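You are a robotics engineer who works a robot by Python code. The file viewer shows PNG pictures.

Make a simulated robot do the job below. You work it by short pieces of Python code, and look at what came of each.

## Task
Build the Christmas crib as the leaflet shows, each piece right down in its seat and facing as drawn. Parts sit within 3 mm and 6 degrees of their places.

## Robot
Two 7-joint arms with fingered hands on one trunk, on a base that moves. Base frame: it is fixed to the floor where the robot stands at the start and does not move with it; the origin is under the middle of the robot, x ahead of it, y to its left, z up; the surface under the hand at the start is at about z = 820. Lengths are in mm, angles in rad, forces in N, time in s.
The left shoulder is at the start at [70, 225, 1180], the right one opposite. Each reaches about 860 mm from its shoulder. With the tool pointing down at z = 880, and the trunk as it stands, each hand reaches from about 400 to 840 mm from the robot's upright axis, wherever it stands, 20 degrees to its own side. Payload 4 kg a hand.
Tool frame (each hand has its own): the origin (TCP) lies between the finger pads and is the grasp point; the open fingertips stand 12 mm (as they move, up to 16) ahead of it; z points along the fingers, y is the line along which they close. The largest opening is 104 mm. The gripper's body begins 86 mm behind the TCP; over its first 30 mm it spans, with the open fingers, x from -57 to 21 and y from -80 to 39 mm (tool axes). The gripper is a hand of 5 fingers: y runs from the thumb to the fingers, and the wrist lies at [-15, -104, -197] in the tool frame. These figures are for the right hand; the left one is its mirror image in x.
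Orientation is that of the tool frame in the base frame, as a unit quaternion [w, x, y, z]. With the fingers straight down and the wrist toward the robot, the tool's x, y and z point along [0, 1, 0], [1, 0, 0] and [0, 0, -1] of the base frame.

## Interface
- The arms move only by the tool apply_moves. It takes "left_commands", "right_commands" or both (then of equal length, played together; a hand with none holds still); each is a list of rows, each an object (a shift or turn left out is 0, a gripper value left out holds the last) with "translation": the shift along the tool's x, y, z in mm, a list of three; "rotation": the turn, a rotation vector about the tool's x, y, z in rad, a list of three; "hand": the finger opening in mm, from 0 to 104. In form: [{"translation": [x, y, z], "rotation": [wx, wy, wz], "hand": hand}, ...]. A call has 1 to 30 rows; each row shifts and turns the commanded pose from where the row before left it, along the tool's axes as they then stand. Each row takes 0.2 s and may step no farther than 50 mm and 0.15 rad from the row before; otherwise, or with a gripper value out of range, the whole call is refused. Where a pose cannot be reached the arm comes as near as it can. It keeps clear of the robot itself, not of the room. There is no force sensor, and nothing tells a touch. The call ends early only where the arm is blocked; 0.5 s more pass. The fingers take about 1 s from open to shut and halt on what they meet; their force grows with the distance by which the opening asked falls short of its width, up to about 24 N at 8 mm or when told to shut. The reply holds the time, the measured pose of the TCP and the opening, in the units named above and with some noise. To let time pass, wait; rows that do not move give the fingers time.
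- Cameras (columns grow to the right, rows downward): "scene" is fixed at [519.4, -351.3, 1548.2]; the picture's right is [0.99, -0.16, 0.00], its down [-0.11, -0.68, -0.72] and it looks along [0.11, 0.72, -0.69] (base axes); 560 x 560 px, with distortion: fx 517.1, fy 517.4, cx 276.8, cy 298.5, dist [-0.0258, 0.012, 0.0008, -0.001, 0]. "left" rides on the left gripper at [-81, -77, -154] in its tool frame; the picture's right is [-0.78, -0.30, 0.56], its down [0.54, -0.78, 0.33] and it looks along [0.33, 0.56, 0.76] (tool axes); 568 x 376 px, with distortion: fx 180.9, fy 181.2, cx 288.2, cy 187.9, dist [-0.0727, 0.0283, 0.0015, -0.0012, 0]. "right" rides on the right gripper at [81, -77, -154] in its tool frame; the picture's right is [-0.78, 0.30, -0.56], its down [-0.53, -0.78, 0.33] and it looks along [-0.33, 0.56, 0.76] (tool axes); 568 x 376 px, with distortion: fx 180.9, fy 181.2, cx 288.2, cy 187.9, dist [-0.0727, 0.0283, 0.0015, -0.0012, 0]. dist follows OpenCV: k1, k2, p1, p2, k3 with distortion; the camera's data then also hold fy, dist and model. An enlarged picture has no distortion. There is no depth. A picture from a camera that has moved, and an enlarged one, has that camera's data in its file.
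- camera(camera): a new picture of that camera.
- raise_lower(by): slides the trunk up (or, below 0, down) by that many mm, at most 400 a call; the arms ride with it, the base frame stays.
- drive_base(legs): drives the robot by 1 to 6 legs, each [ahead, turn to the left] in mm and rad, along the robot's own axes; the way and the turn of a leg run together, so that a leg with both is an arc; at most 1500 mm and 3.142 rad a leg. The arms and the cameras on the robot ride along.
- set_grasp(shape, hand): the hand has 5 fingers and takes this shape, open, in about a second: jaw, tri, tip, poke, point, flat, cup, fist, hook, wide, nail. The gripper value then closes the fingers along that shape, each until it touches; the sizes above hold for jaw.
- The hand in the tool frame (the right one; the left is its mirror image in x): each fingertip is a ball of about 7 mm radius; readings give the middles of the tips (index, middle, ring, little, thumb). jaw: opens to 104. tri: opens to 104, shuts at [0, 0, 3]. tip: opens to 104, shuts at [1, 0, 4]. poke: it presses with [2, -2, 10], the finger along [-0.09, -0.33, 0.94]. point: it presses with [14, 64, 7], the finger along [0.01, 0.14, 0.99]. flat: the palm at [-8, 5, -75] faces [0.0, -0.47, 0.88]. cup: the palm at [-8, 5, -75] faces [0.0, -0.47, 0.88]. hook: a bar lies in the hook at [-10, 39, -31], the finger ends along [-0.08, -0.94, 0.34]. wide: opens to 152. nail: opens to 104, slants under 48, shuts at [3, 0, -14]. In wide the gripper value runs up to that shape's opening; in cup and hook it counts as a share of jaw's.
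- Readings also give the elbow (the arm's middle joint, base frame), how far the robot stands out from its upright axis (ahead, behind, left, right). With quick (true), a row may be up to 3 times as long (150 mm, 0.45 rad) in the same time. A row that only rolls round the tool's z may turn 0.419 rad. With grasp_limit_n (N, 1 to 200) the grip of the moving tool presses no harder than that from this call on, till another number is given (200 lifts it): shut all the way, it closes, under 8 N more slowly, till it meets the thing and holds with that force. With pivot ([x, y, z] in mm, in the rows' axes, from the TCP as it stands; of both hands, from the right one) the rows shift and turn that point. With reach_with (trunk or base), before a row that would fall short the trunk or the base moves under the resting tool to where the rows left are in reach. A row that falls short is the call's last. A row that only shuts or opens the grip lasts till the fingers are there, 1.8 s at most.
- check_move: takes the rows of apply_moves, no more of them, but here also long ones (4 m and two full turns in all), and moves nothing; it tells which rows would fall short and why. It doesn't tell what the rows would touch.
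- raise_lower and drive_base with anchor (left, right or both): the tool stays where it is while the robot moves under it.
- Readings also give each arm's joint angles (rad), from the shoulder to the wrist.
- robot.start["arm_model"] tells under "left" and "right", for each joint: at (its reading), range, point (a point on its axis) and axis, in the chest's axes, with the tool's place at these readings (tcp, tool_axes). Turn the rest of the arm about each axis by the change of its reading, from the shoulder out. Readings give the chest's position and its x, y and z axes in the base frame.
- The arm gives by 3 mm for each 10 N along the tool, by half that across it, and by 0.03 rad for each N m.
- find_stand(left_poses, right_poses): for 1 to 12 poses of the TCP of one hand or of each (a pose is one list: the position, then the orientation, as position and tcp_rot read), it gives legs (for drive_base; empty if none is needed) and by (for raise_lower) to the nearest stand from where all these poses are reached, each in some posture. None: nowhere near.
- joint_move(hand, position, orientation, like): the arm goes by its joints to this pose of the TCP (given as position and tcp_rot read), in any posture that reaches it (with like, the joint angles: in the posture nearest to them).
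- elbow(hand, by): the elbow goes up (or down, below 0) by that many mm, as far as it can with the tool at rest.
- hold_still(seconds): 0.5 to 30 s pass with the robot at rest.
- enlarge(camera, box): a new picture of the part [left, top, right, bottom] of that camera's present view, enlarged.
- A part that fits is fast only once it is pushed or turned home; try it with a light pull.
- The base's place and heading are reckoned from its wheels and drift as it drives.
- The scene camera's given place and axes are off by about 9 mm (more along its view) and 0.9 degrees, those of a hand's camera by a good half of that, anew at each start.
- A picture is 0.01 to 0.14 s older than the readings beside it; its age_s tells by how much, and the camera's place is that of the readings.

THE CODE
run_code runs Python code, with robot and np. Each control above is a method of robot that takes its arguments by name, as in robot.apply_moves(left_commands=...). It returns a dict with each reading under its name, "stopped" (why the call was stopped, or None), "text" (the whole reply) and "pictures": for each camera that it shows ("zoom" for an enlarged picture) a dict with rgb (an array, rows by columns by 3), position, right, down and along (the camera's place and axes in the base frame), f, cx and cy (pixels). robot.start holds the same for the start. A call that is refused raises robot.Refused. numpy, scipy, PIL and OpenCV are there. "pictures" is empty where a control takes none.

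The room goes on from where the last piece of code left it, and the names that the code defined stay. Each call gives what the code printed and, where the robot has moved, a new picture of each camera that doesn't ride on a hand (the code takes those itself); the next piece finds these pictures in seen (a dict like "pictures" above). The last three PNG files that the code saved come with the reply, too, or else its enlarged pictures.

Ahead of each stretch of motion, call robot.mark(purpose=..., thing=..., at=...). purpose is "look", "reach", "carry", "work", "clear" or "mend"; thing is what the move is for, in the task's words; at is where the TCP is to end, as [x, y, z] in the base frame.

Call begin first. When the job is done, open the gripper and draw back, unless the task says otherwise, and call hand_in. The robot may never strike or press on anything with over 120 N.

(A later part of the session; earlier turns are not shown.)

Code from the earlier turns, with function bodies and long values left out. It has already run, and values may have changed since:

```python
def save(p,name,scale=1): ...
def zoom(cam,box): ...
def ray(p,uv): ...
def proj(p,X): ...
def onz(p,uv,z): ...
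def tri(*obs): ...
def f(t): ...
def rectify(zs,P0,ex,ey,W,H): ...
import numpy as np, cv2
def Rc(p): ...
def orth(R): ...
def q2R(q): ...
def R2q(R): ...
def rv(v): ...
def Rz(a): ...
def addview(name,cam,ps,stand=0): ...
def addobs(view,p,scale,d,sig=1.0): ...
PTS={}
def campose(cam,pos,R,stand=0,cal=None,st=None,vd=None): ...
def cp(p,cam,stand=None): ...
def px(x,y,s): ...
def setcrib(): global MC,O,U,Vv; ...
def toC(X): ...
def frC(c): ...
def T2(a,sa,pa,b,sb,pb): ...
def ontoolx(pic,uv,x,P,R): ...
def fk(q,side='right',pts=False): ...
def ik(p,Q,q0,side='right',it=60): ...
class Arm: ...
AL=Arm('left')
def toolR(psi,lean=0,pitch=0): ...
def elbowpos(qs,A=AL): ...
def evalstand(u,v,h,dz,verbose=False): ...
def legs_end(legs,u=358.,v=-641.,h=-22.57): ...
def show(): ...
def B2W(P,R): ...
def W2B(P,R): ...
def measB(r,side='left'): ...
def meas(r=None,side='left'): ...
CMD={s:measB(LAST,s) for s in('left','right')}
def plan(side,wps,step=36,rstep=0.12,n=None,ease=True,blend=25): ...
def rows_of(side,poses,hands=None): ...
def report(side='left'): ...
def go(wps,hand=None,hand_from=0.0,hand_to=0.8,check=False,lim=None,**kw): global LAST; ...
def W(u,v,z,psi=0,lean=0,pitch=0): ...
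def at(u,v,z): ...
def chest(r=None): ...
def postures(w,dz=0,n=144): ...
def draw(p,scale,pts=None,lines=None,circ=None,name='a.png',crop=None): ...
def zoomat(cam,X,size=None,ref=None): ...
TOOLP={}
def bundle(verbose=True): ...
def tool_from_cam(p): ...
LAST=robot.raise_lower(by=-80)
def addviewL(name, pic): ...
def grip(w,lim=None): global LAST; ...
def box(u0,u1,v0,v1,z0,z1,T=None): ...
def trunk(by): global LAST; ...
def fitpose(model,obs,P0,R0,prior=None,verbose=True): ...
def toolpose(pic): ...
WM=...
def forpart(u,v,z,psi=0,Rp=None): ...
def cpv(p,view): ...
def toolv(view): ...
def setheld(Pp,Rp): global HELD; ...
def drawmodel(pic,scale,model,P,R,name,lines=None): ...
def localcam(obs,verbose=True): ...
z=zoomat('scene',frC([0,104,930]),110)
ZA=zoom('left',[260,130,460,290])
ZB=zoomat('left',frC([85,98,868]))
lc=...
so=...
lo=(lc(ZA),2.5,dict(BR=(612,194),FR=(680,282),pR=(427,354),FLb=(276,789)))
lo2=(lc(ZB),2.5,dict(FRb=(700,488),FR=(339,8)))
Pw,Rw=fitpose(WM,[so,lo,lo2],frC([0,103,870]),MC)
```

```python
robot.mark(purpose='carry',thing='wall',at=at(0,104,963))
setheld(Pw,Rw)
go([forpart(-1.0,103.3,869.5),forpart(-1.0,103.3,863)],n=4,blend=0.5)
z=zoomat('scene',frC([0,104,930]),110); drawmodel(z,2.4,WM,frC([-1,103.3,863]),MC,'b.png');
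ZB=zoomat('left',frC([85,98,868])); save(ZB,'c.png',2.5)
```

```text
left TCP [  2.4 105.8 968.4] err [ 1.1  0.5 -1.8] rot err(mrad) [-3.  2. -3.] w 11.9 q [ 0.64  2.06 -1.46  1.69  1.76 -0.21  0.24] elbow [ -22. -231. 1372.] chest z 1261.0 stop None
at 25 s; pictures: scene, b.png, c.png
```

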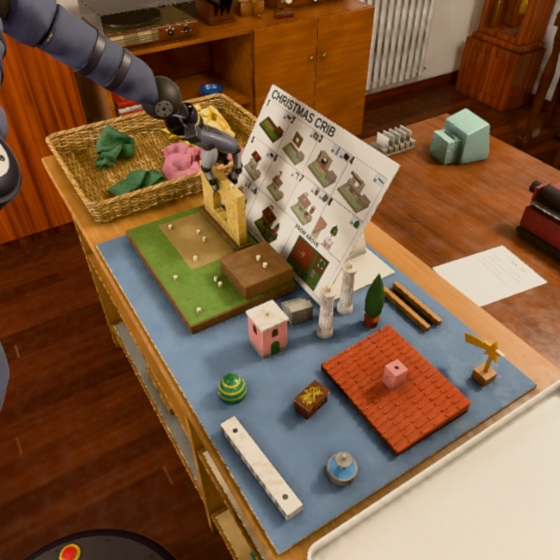

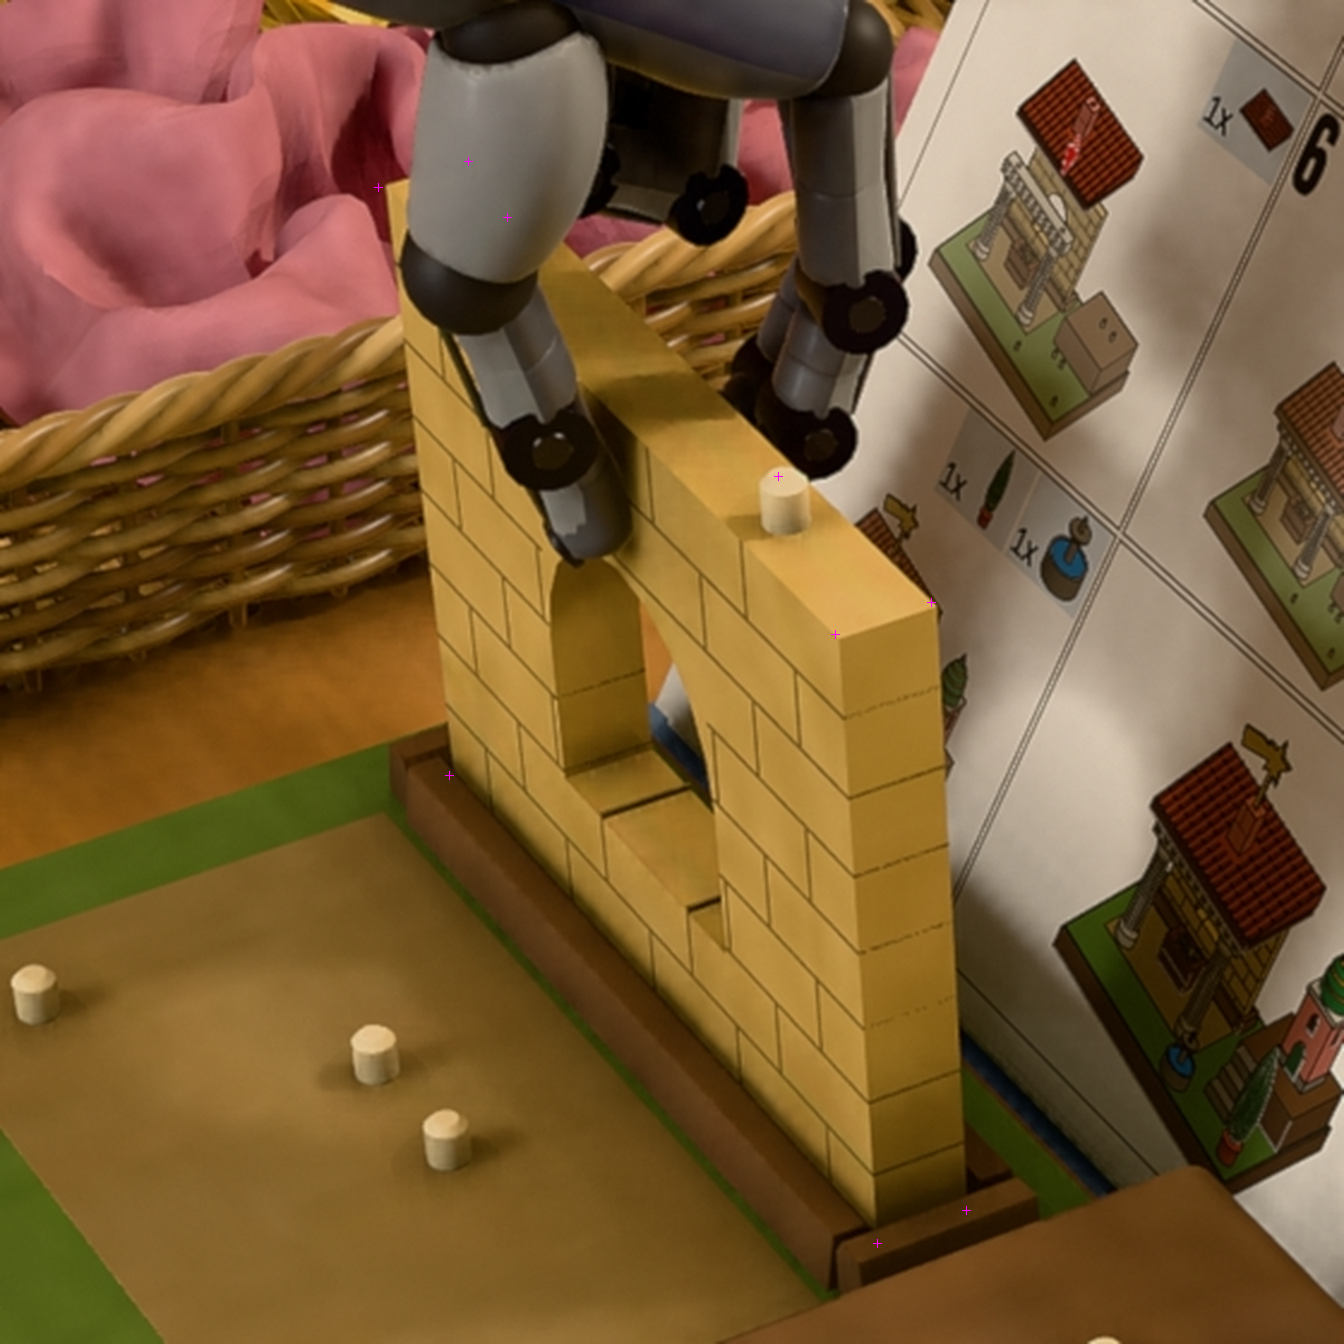

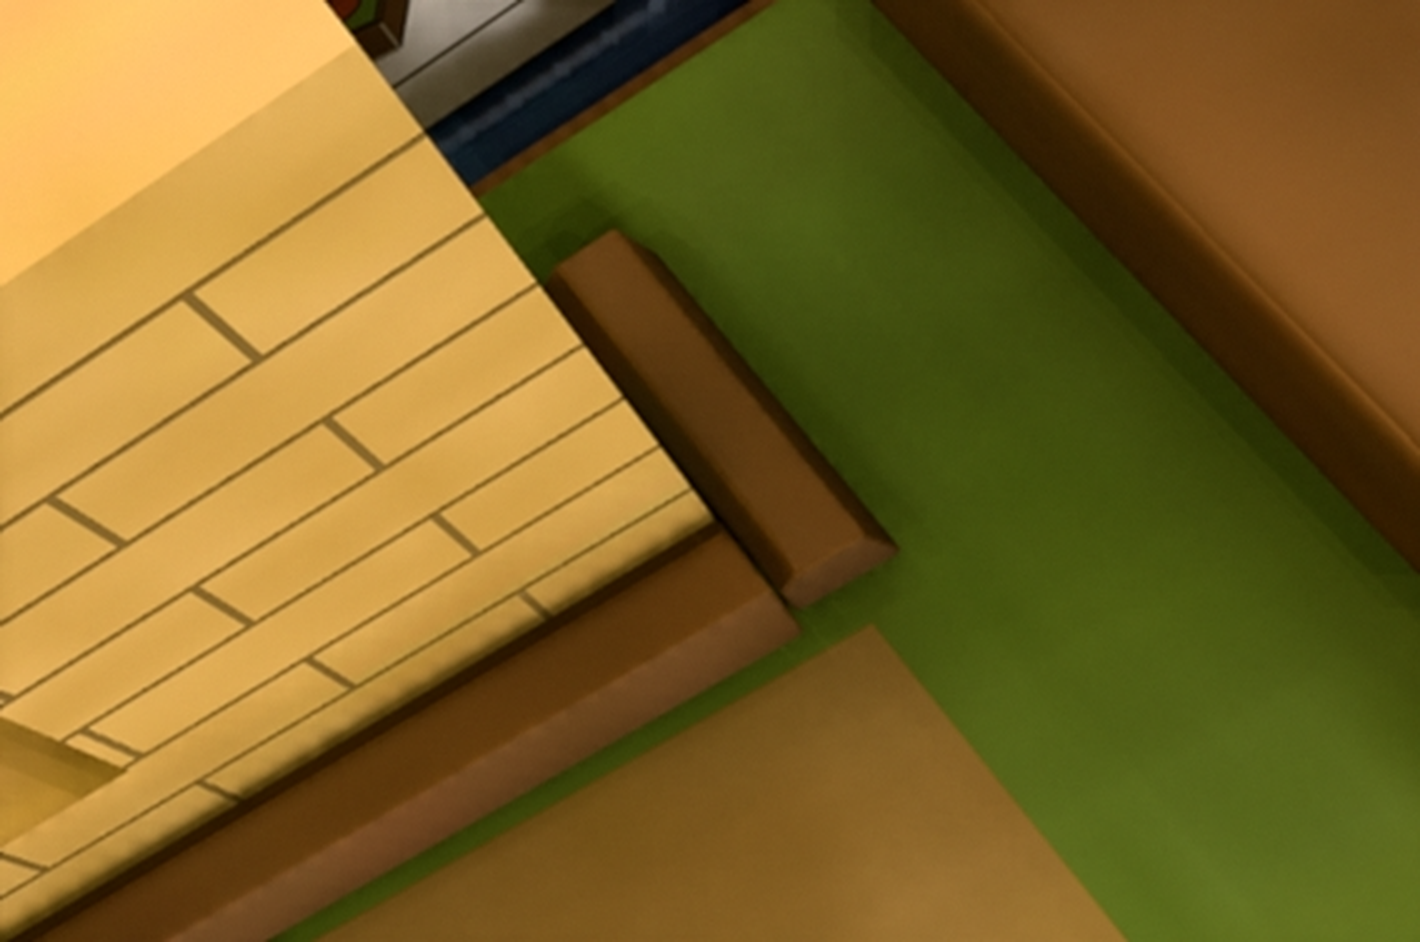

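```python
Rp=MC@rv([np.radians(0.4),0,0])
go([forpart(-1.0,103.3,855,Rp=Rp)],n=4)
z=zoomat('scene',frC([0,104,930]),110); drawmodel(z,2.4,WM,frC([-0.9,103.3,856.8]),MC,'b.png');
```

```text
left TCP [  2.2 105.1 961.1] err [ 0.9  0.6 -1.1] rot err(mrad) [ 2. -2. -3.] w 11.9 q [ 0.64  2.05 -1.47  1.69  1.75 -0.18  0.25] elbow [ -24. -227. 1369.] chest z 1261.4 stop None
at 27 s; pictures: scene, b.png
```

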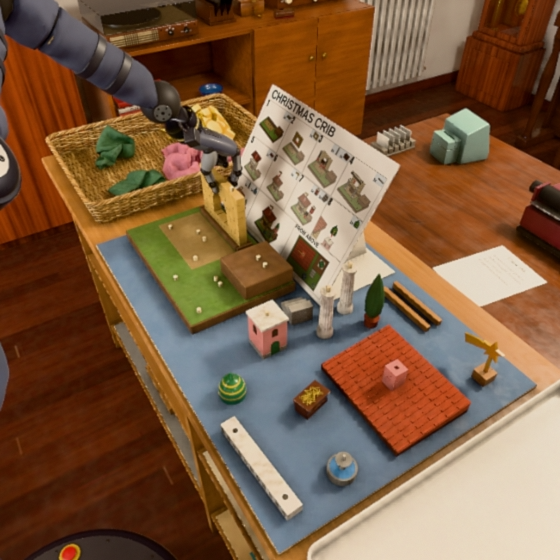

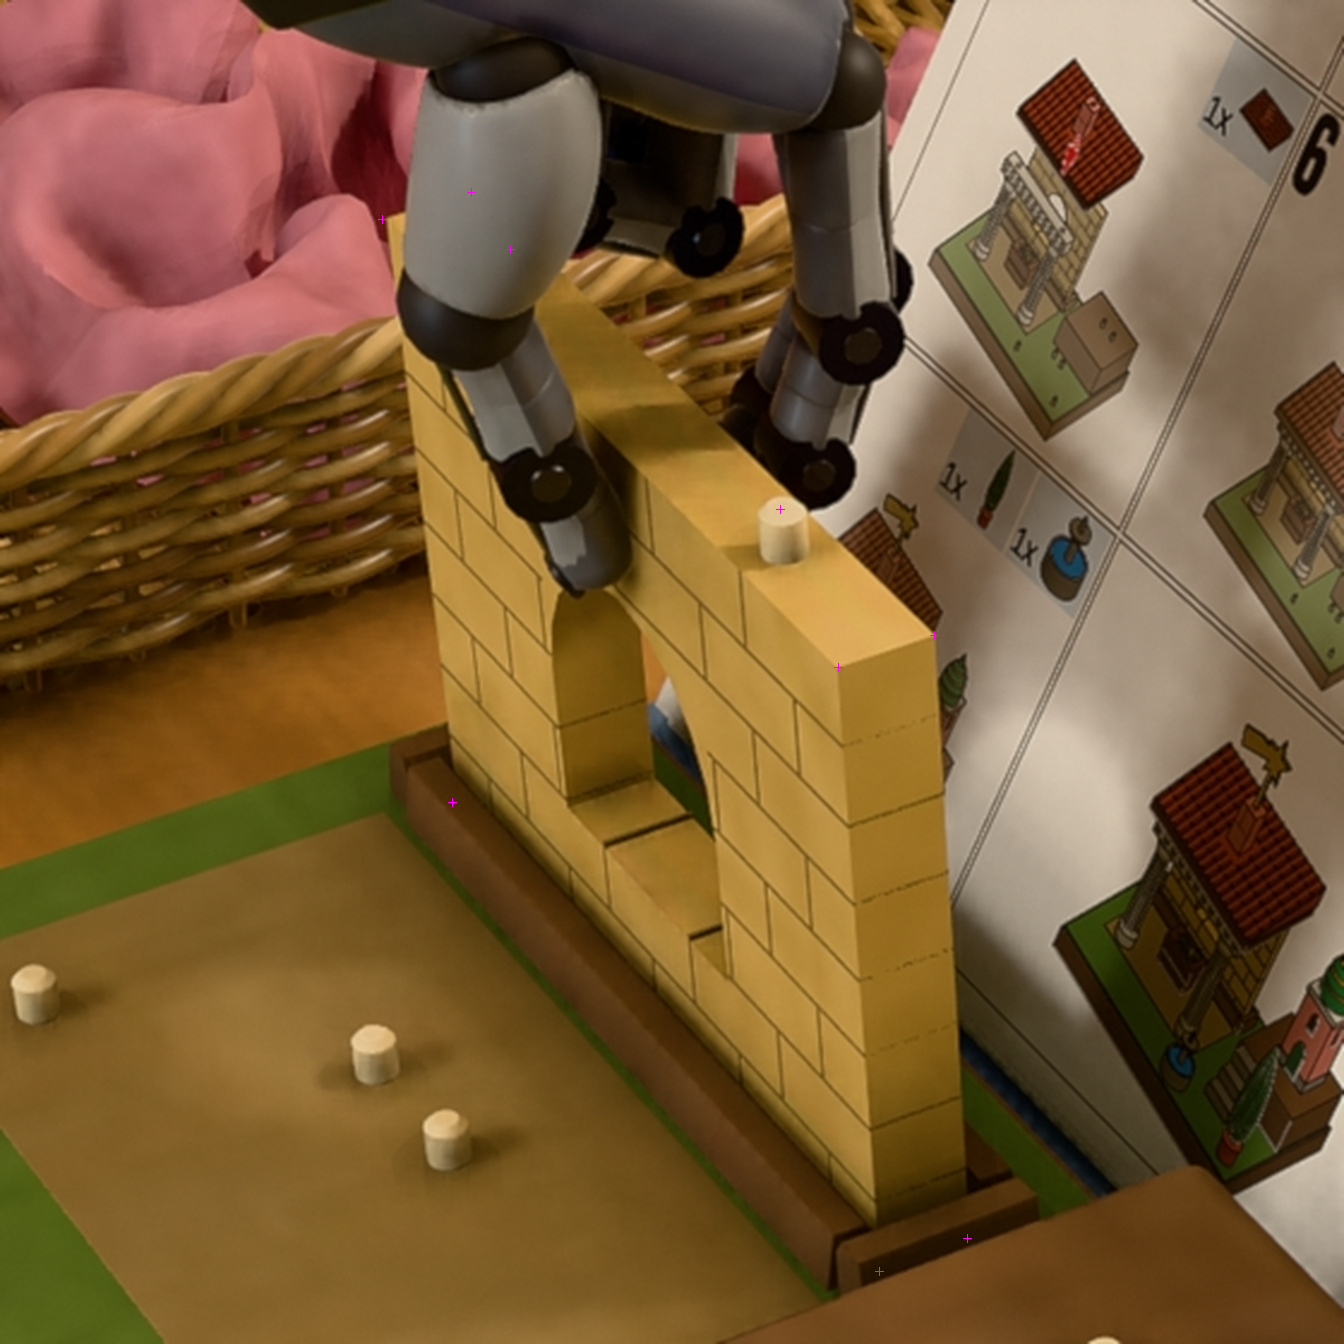

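```python
robot.mark(purpose='clear',thing='wall',at=at(0,100,1030))
grip(42)
Pc,Rc0=B2W(*CMD['left'])
mc=toC(np.mean([PTS[k] for k in('m1','m2','m3','m4')],0)); d=toC(PTS['m1'])+toC(PTS['m4'])-toC(PTS['m2'])-toC(PTS['m3']); psm=np.degrees(np.arctan2(-d[0],d[1])); print(mc,psm,np.linalg.norm(d)/2,np.linalg.norm(PTS['m1']-PTS['m4']),np.linalg.norm(PTS['m2']-PTS['m3']))
def graspat(u,v,ztip,psi,lean=0,yoff=1.5,pitch=0):
    R=toolR(psi,lean,pitch); return frC([u,v,ztip])-R@np.array([0,-yoff,3.7]),R
G=graspat(mc[0],mc[1],853,psm,15)
path=[(Pc+[0,0,60],Rc0),W(150,70,1040,4,4),(frC([440,15,1000]),G[1]),(G[0]+[0,0,70],G[1]),(G[0]+[0,0,35],G[1])]
print(go(path,check=True,step=40))
print(go(path+[G,(G[0]+[0,0,150],G[1]),W(200,0,1000,-40,15),W(0,45,960,-90,15),W(0,45,880,-90,15)],check=True,step=60,rstep=.2))
```

```text
left TCP [  3.5 105.9 961.4] err [ 2.2  1.3 -0.8] rot err(mrad) [ 1. -3. -3.] w 42.6 q [ 0.63  2.04 -1.47  1.69  1.74 -0.18  0.26] elbow [ -21. -227. 1370.] chest z 1261.3 stop None
[[-7.5, 28.4, 4.1], [9.3, 27.2, 4.3], [25.2, -7.2, -56.3], [36.5, -8.0, -61.3], [0.6, -29.1, 3.1]]
[477.97046194   9.73150329 860.8786723 ] 14.300112442656388 53.130079971627566 33.2045671171358 33.0259762440586
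every row is in reach
left fingertips at the last pose, as now bent (base frame): [[672.0, 152.0, 885.0], [662.0, 165.0, 889.0], [634.0, 143.0, 951.0], [628.0, 150.0, 960.0], [621.0, 124.0, 888.0]]
left hand would fall short: row 18 (row 18: joint 4 at its end (1 is at the shoulder); short by 10.0 mm and 0.035 rad; another posture of the arm reaches the last pose; with reach_with the robot looks for a place from which the rows are in reach)
left fingertips at the last pose, as now bent (base frame): [[494.0, 566.0, 873.0], [510.0, 572.0, 878.0], [496.0, 604.0, 940.0], [504.0, 609.0, 948.0], [480.0, 621.0, 876.0]]
at 28 s; pictures: scene
```

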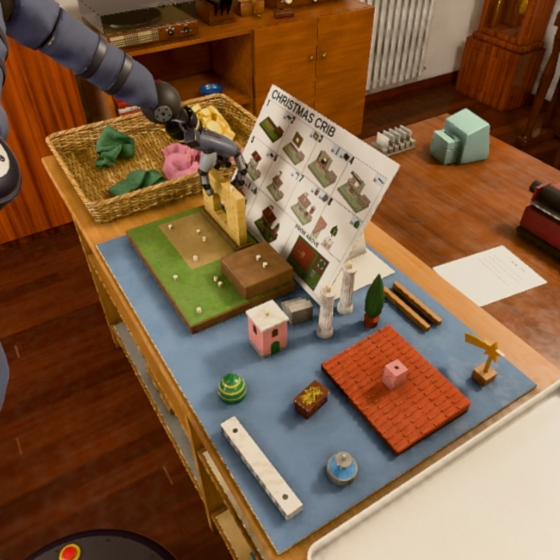

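```python
robot.mark(purpose='reach',thing='manger',at=at(*toC(G[0])))
go(path,step=40,hand=70,hand_from=0.3,hand_to=0.8)
z=zoomat('scene',frC([478,10,865])); save(z,'b.png',2)
ZA=zoomat('left',frC([478,10,860]),150); save(ZA,'a.png',2.5)
zw=zoomat('scene',frC([0,104,930]),110); drawmodel(zw,2.4,WM,frC([-0.9,103.3,856.8]),MC,'c.png');
```

```text
left TCP [478.9  10.2 889.9] err [ 0.3 -1.3 -1.7] rot err(mrad) [-3.  3. -2.] w 68.2 q [ 1.3   0.7  -1.81  1.9   0.8  -1.8   2.05] elbow [ 254.  -13. 1187.] chest z 1262.0 stop None
at 33 s; pictures: scene, b.png, a.png, c.png
```

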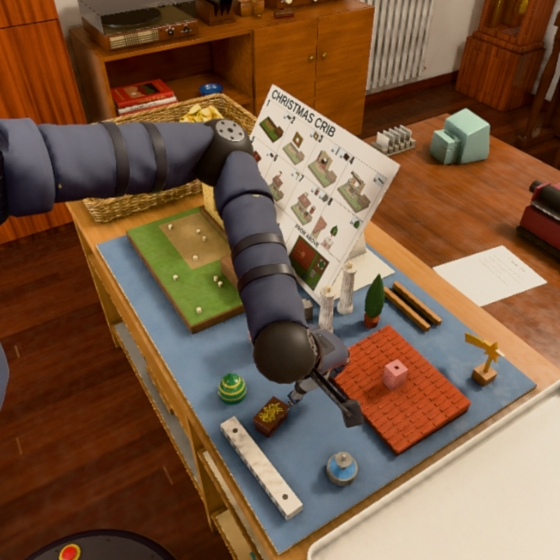

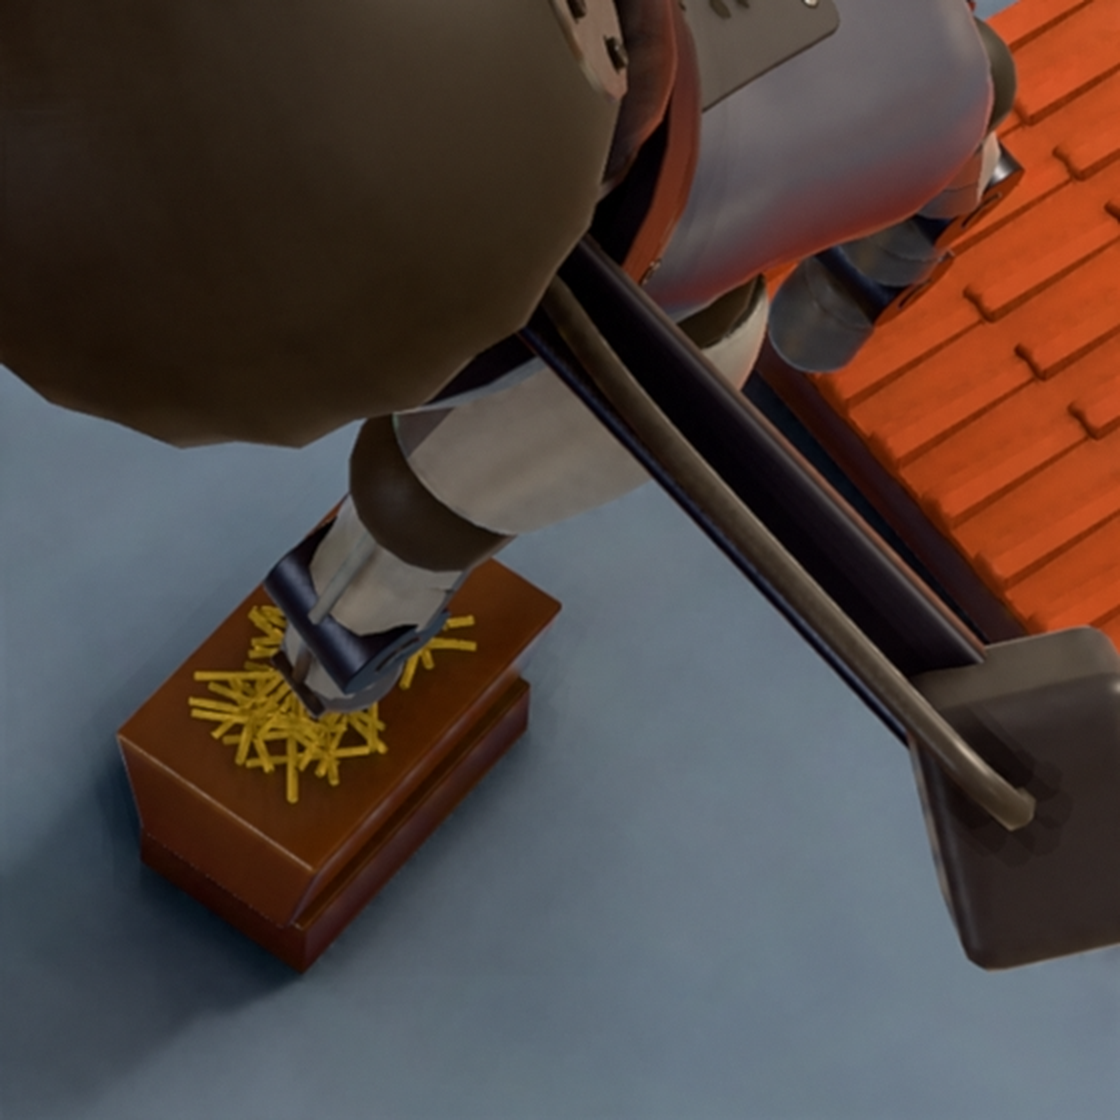

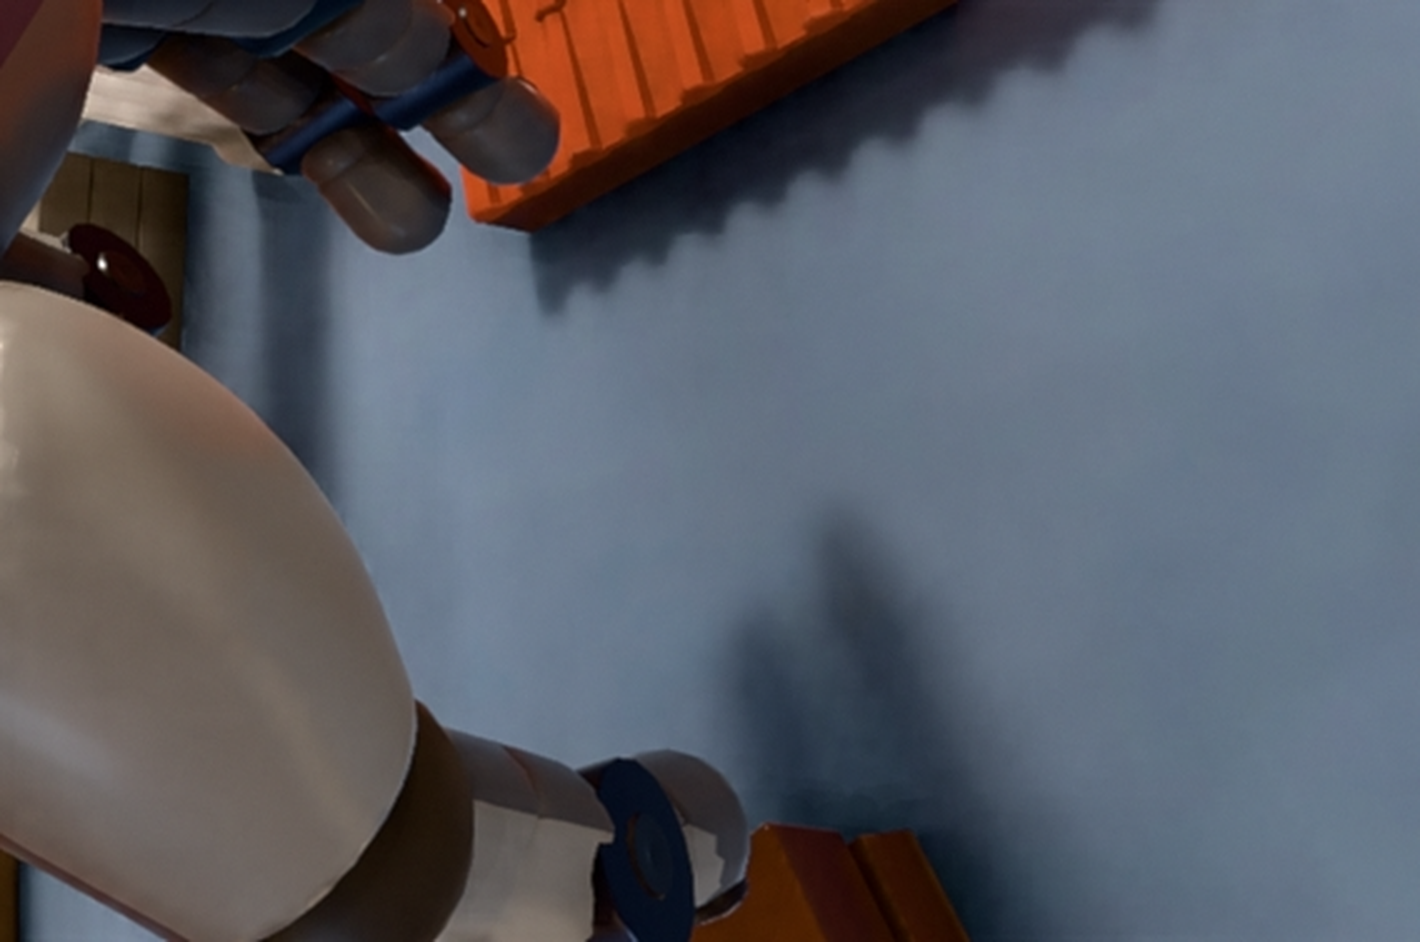

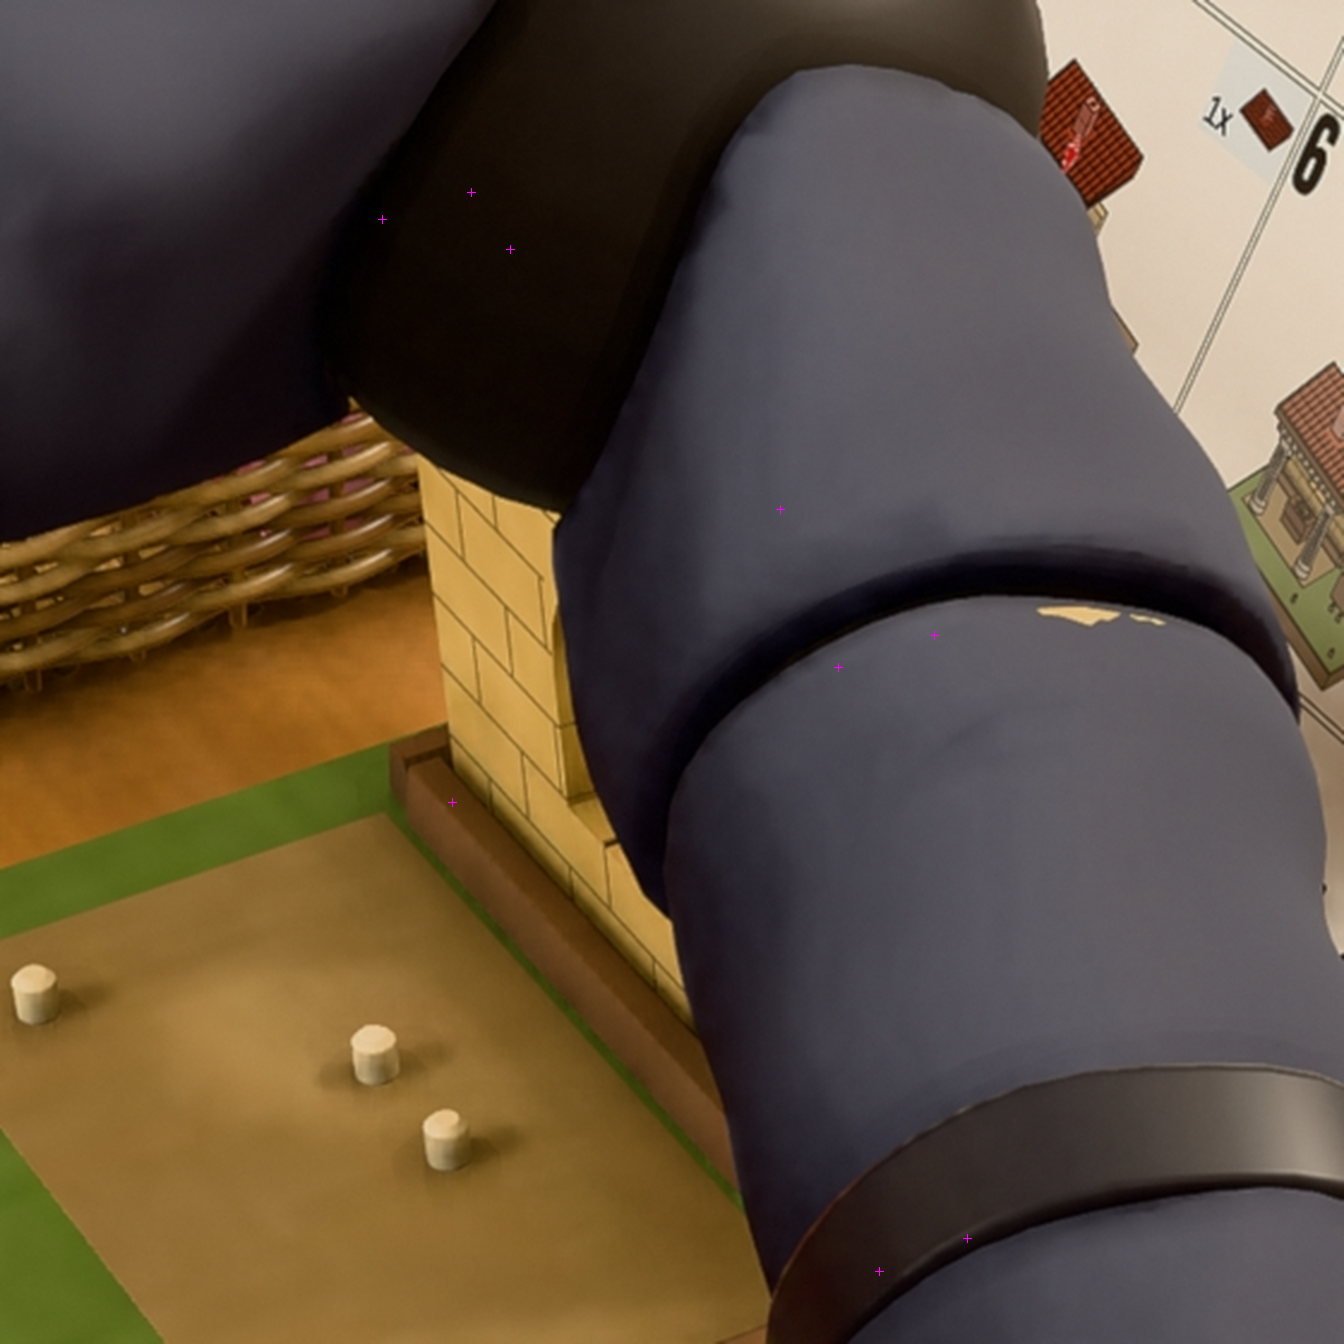

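```python
zs_=cpv(z,'S')
for q in [(117,736),(312,871),(561,606)]: print(np.round(toC(onz(zs_,px(*q,2),860.8)),1))
ZA=zoomat('left',frC([478,-45,855]),130); save(ZA,'a.png',2.5)
L=robot.camera(camera='left')['pictures']['left']; draw(cp(L,'left'),2.5,pts=[PTS[k] for k in PTS if k[0]!='w' and k not in TOOLP and (PTS[k]-L['position'])@L['along']>50],name='l.png')
zz=zoomat('scene',frC([470,30,860]),330); draw(zz,2.4,pts=[PTS[k] for k in PTS if k[0]!='w' and k not in TOOLP],name='b.png');
```

```text
[468.  -53.1 860.8]
[498.7 -42.6 860.8]
[481.8   7.8 860.8]
at 33 s; pictures: a.png, l.png, b.png
```

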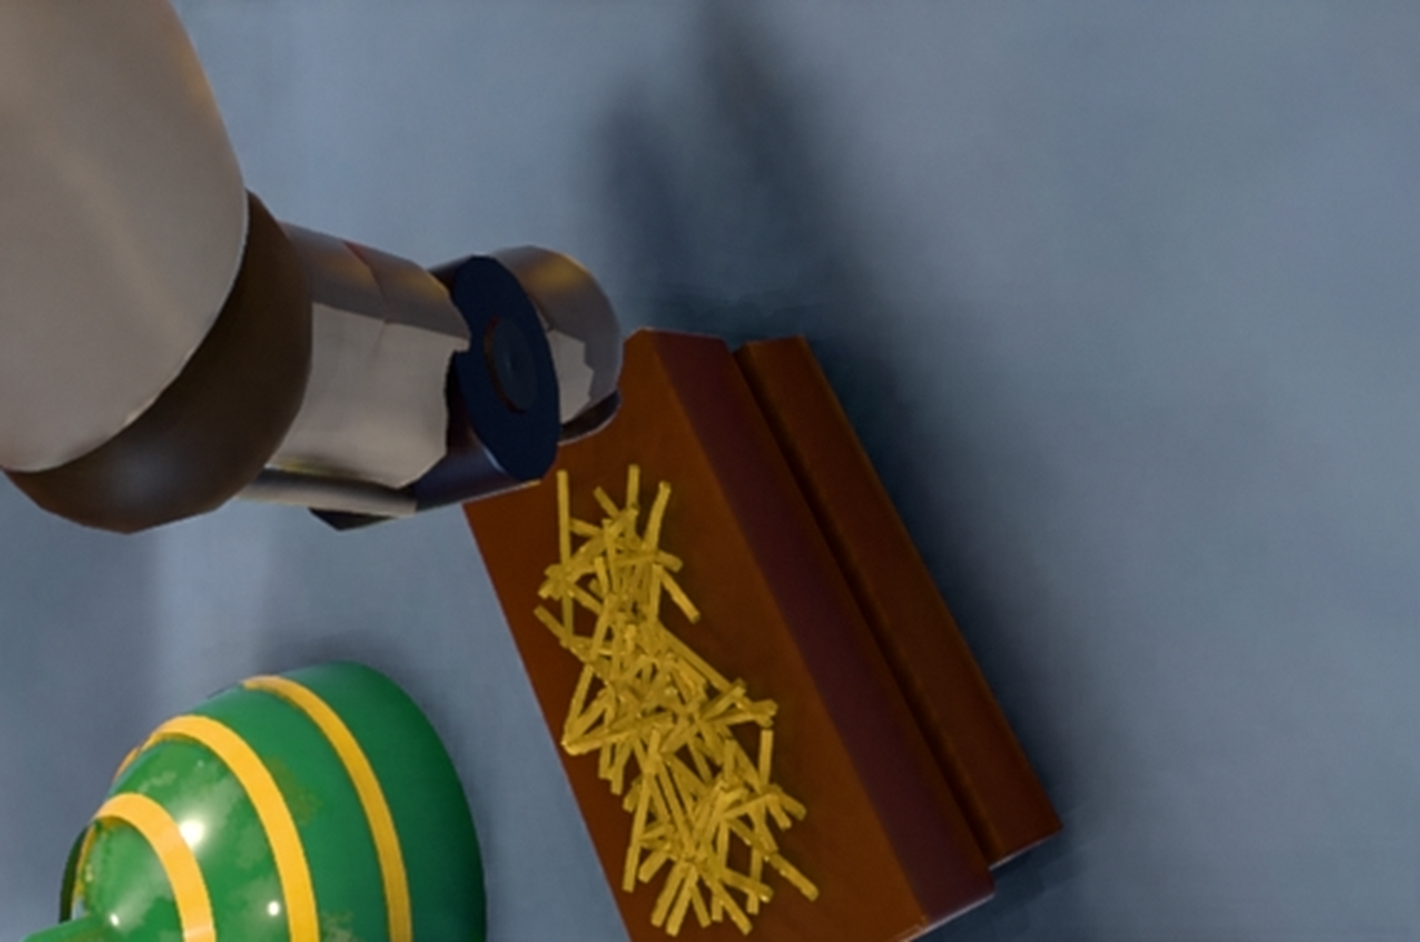

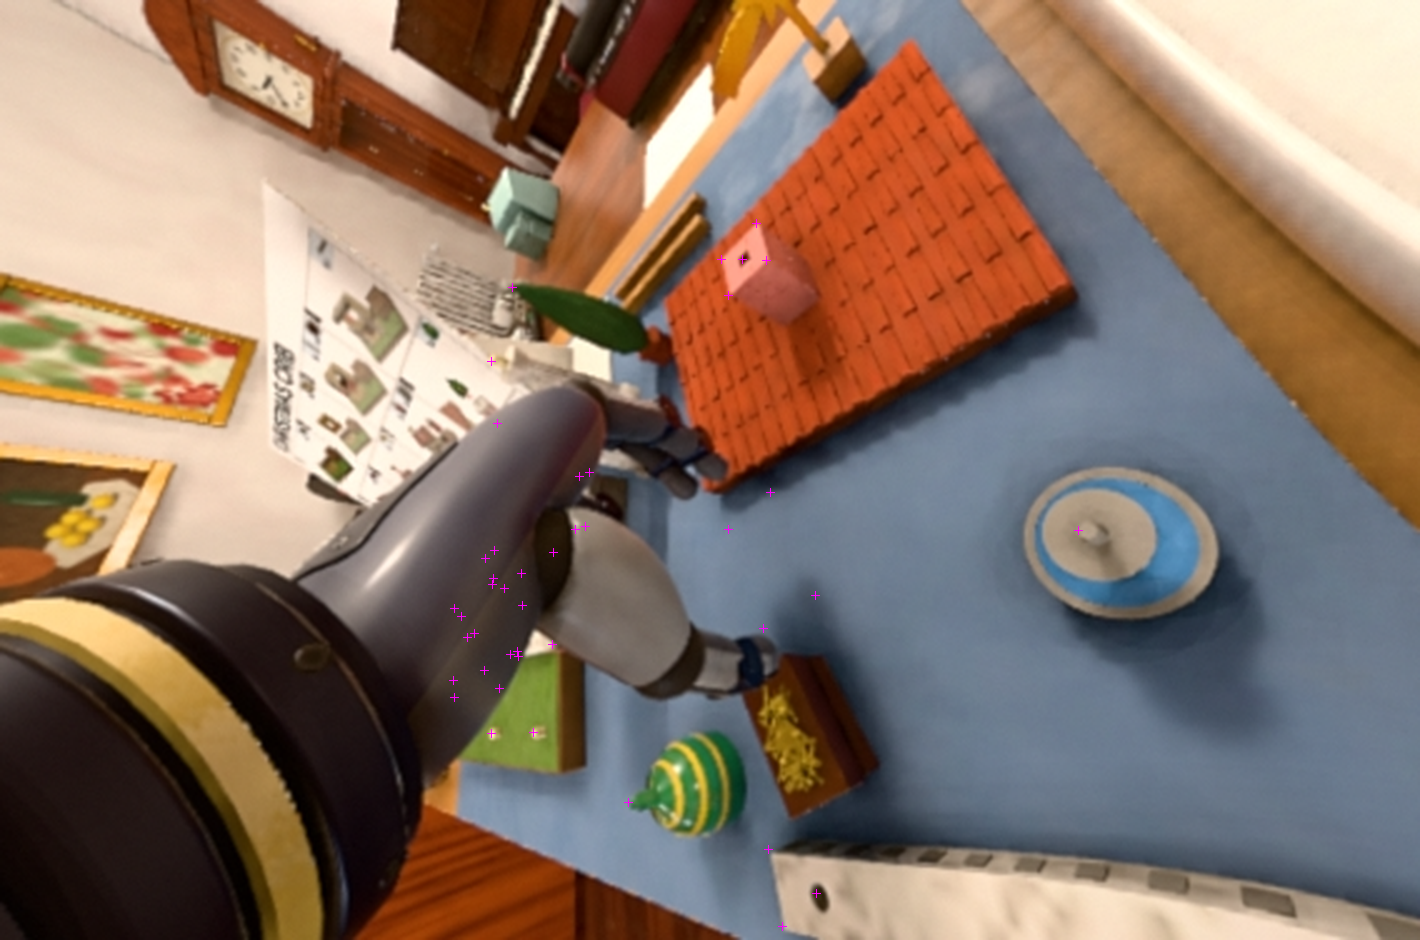

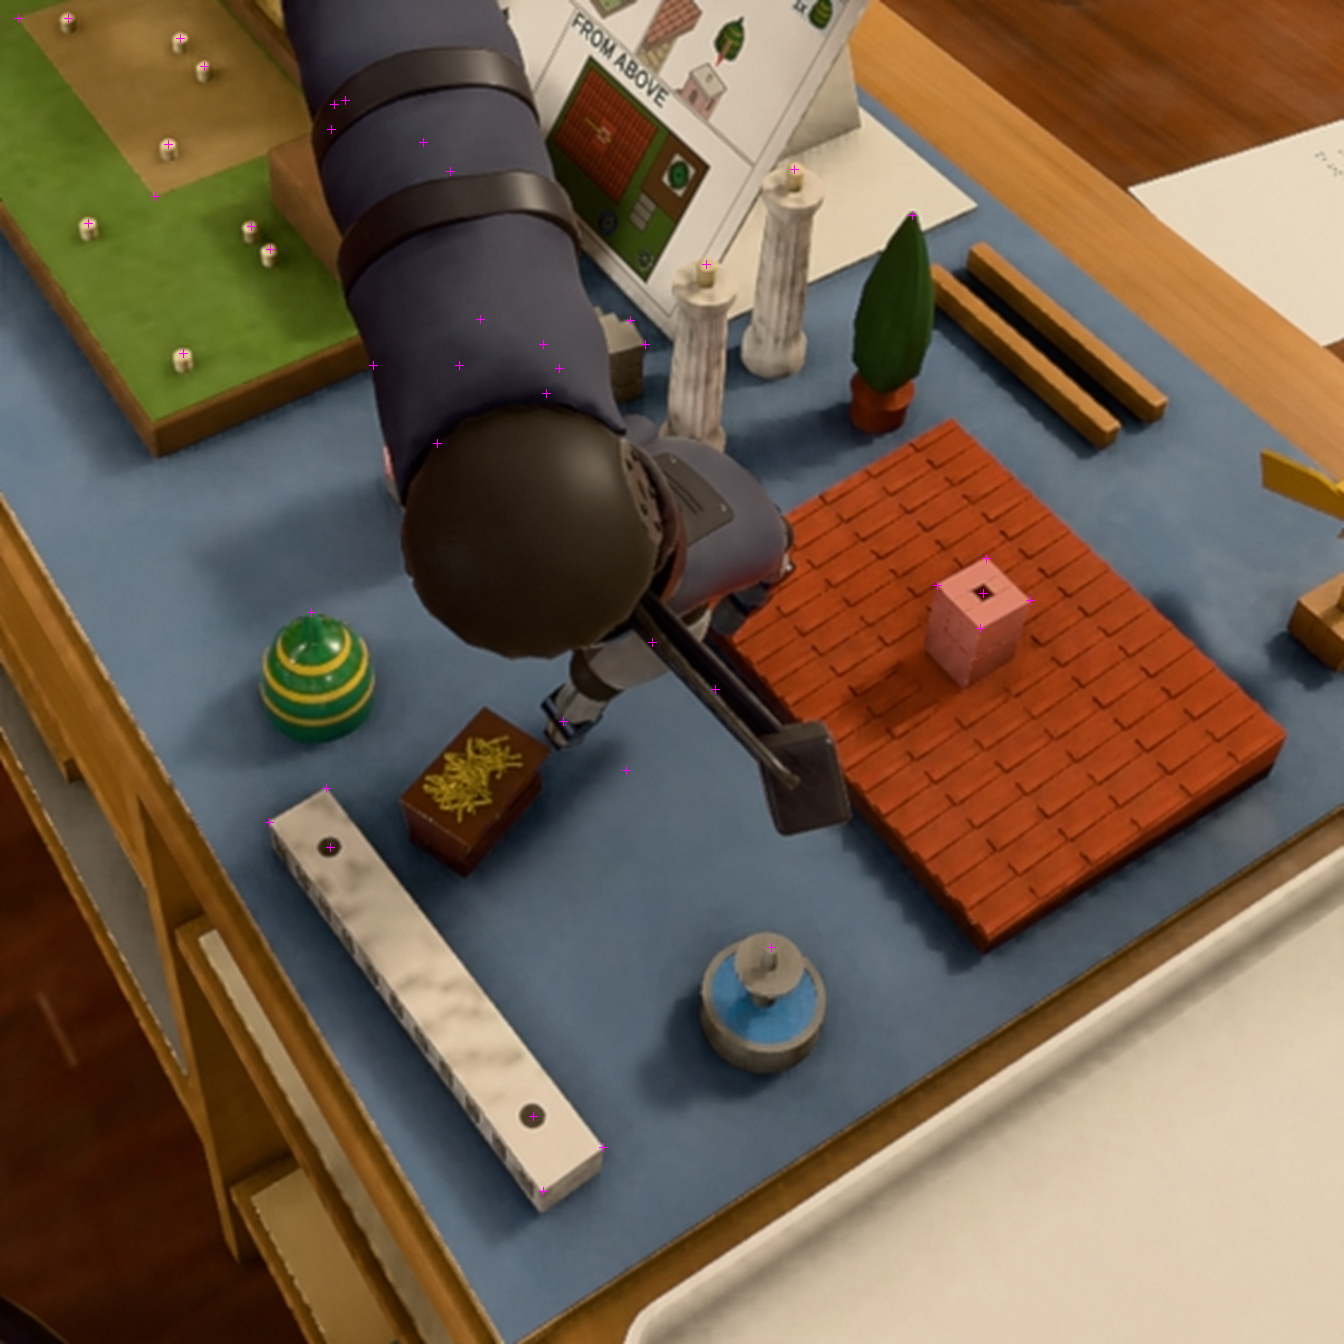

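```python
z=zoomat('scene',frC([478,-52,850])); save(z,'b.png',2)
ZA=zoomat('left',frC([478,-55,852]),110); save(ZA,'a.png',2.5)
```

```text
at 33 s; pictures: b.png, a.png
```

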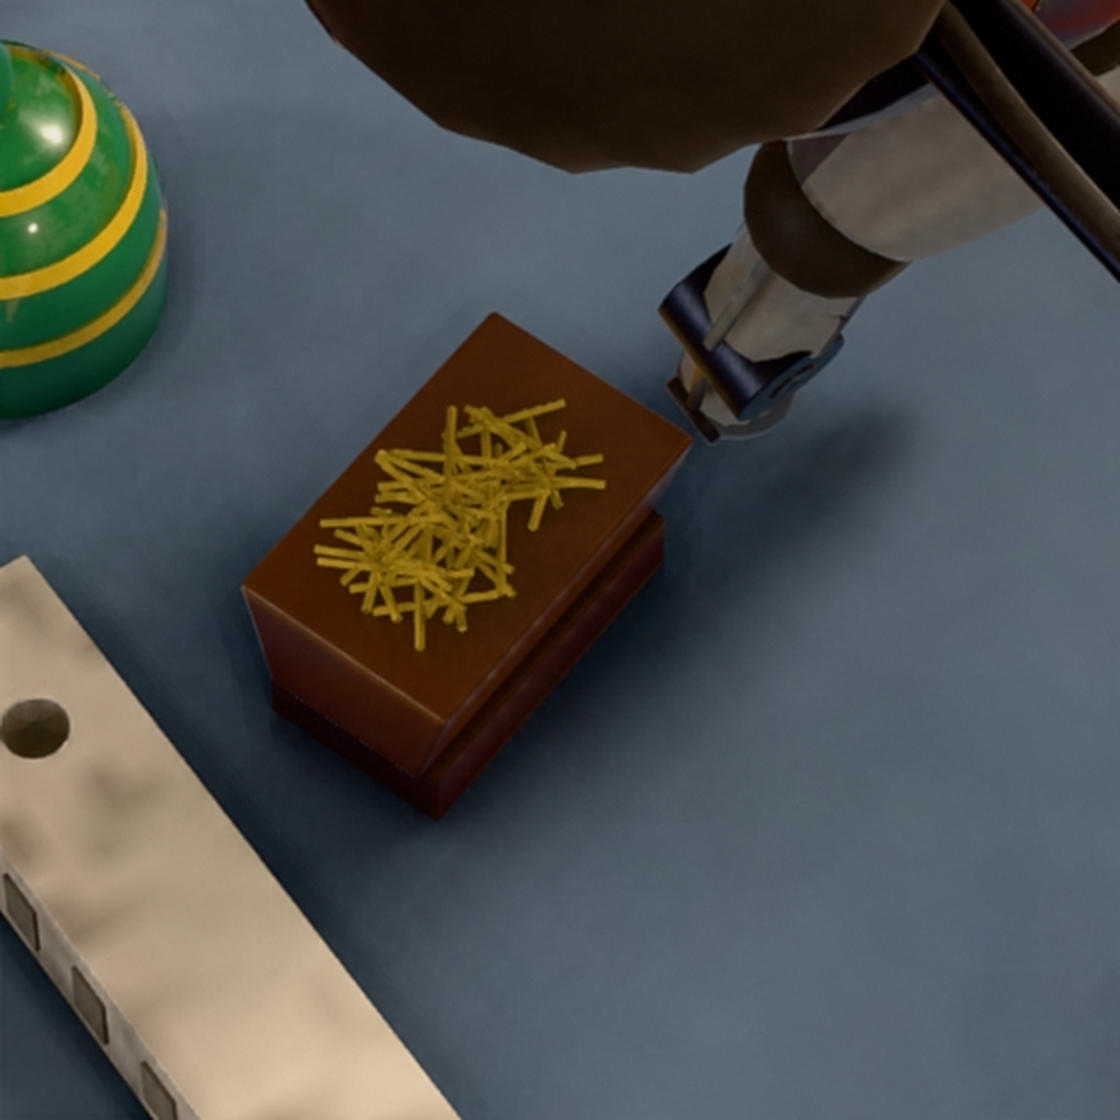

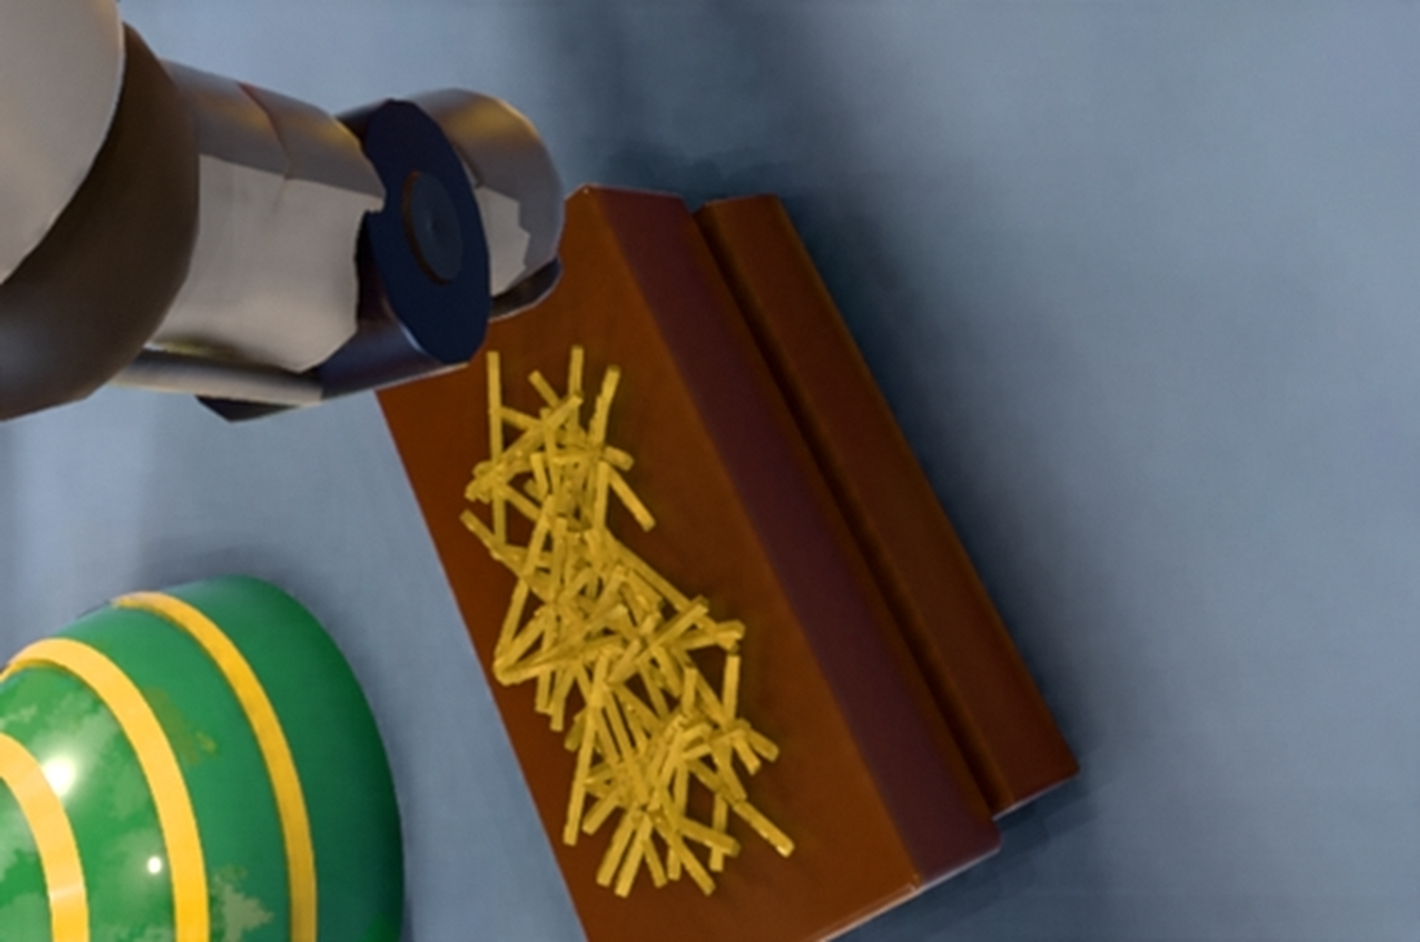

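```python
zs_=cpv(z,'S')
top=[toC(onz(zs_,px(*q,2),860.8)) for q in [(496,311),(243,587),(443,725),(692,439)]]; print(np.round(top,1))
print(np.round([toC(onz(zs_,px(*q,2),832)) for q in [(272,711),(438,821),(664,563)]],1))
print(T2(zs_,2,(692,439),ZA,2.5,(586,184)),T2(zs_,2,(443,725),ZA,2.5,(918,890)),T2(zs_,2,(438,821),ZA,2.5,(1079,768)),T2(zs_,2,(664,563),ZA,2.5,(777,195)))
mc=np.mean(top,0); d=top[0]+top[3]-top[1]-top[2]; psm=np.degrees(np.arctan2(-d[0],d[1])); print(mc,psm)
G=graspat(mc[0],mc[1],853,psm,15)
path=[(G[0]+[0,0,28],G[1]),G]
print(go(path,check=True,step=25)[:200])
carry=[(G[0]+[0,0,70],G[1]),W(440,20,985,0,15),W(300,75,1000,-25,15),W(150,30,985,-60,15),W(0,43,940,-90,15),W(0,45,895,-90,15)]
print(go(path+carry,check=True,step=40,rstep=.13)[:300])
qs,D,E=postures(G); ok=(qs[:,5]<0)&(qs[:,2]<0); mg=AL.margin(qs[ok]).min(1); i=mg.argmax(); print(round(D),np.round(qs[ok][i],2),round(mg[i],2),np.round(E[ok][i]))
qs,D,E=postures(carry[-1]); ok=(qs[:,5]<0); mg=AL.margin(qs[ok]).min(1)
for i in np.argsort(-mg)[:40:5]: print(round(D),np.round(qs[ok][i],2),round(mg[i],2),np.round(E[ok][i]))
```

```text
[[446.5 -42.5 860.8]
 [465.9 -92.5 860.8]
 [496.9 -81.1 860.8]
 [477.5 -31.2 860.8]]
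[[467.6 -90.3 832. ]
 [493.2 -80.1 832. ]
 [475.7 -34.1 832. ]]
(array([478.5, -32. , 861.5]), [0.66, 0.66]) (array([498.4, -81.9, 862.5]), [0.51, 0.51]) (array([494.7, -80.8, 833.3]), [0.81, 0.81]) (array([477.1, -35. , 833.1]), [0.78, 0.78])
[471.70768875 -61.82918125 860.8       ] 21.230688670739728
every row is in reach
left fingertips at the last pose, as now bent (base frame): [[612.0, 141.0, 849.0], [600.0, 154.0, 854.0], [565.0, 120.0, 915.0], [558.0, 126.0, 925.0], [546.0, 89.0, 853.0]]
every row is in reach
left fingertips at the last pose, as now bent (base frame): [[499.0, 553.0, 888.0], [516.0, 559.0, 892.0], [497.0, 604.0, 953.0], [504.0, 609.0, 963.0], [474.0, 634.0, 891.0]]
391 [ 1.51  0.48 -2.23  1.96  1.07 -1.65  2.53] 0.34 [ 331.   -9. 1232.]
539 [-0.68  0.85  1.02  1.27  1.69 -1.54 -1.93] 0.47 [  -7. -287. 1096.]
539 [-0.58  0.81  1.06  1.27  1.58 -1.62 -1.92] 0.39 [   5. -282. 1078.]
539 [ 2.15  2.17 -2.2   1.27  2.01 -1.31 -2.  ] 0.37 [ -36. -287. 1158.]
539 [ 2.08  2.14 -2.21  1.27  2.09 -1.26 -2.02] 0.36 [ -40. -284. 1172.]
539 [ 2.    2.11 -2.21  1.27  2.17 -1.21 -2.05] 0.35 [ -43. -280. 1187.]
539 [-0.81  0.9   0.98  1.27  1.83 -1.43 -1.95] 0.34 [ -22. -289. 1123.]
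539 [-0.85  0.92  0.97  1.27  1.86 -1.41 -1.96] 0.3 [ -25. -289. 1130.]
539 [ 2.46  2.29 -2.12  1.27  1.69 -1.54 -1.93] 0.27 [  -7. -287. 1096.]
at 33 s; pictures: scene
```

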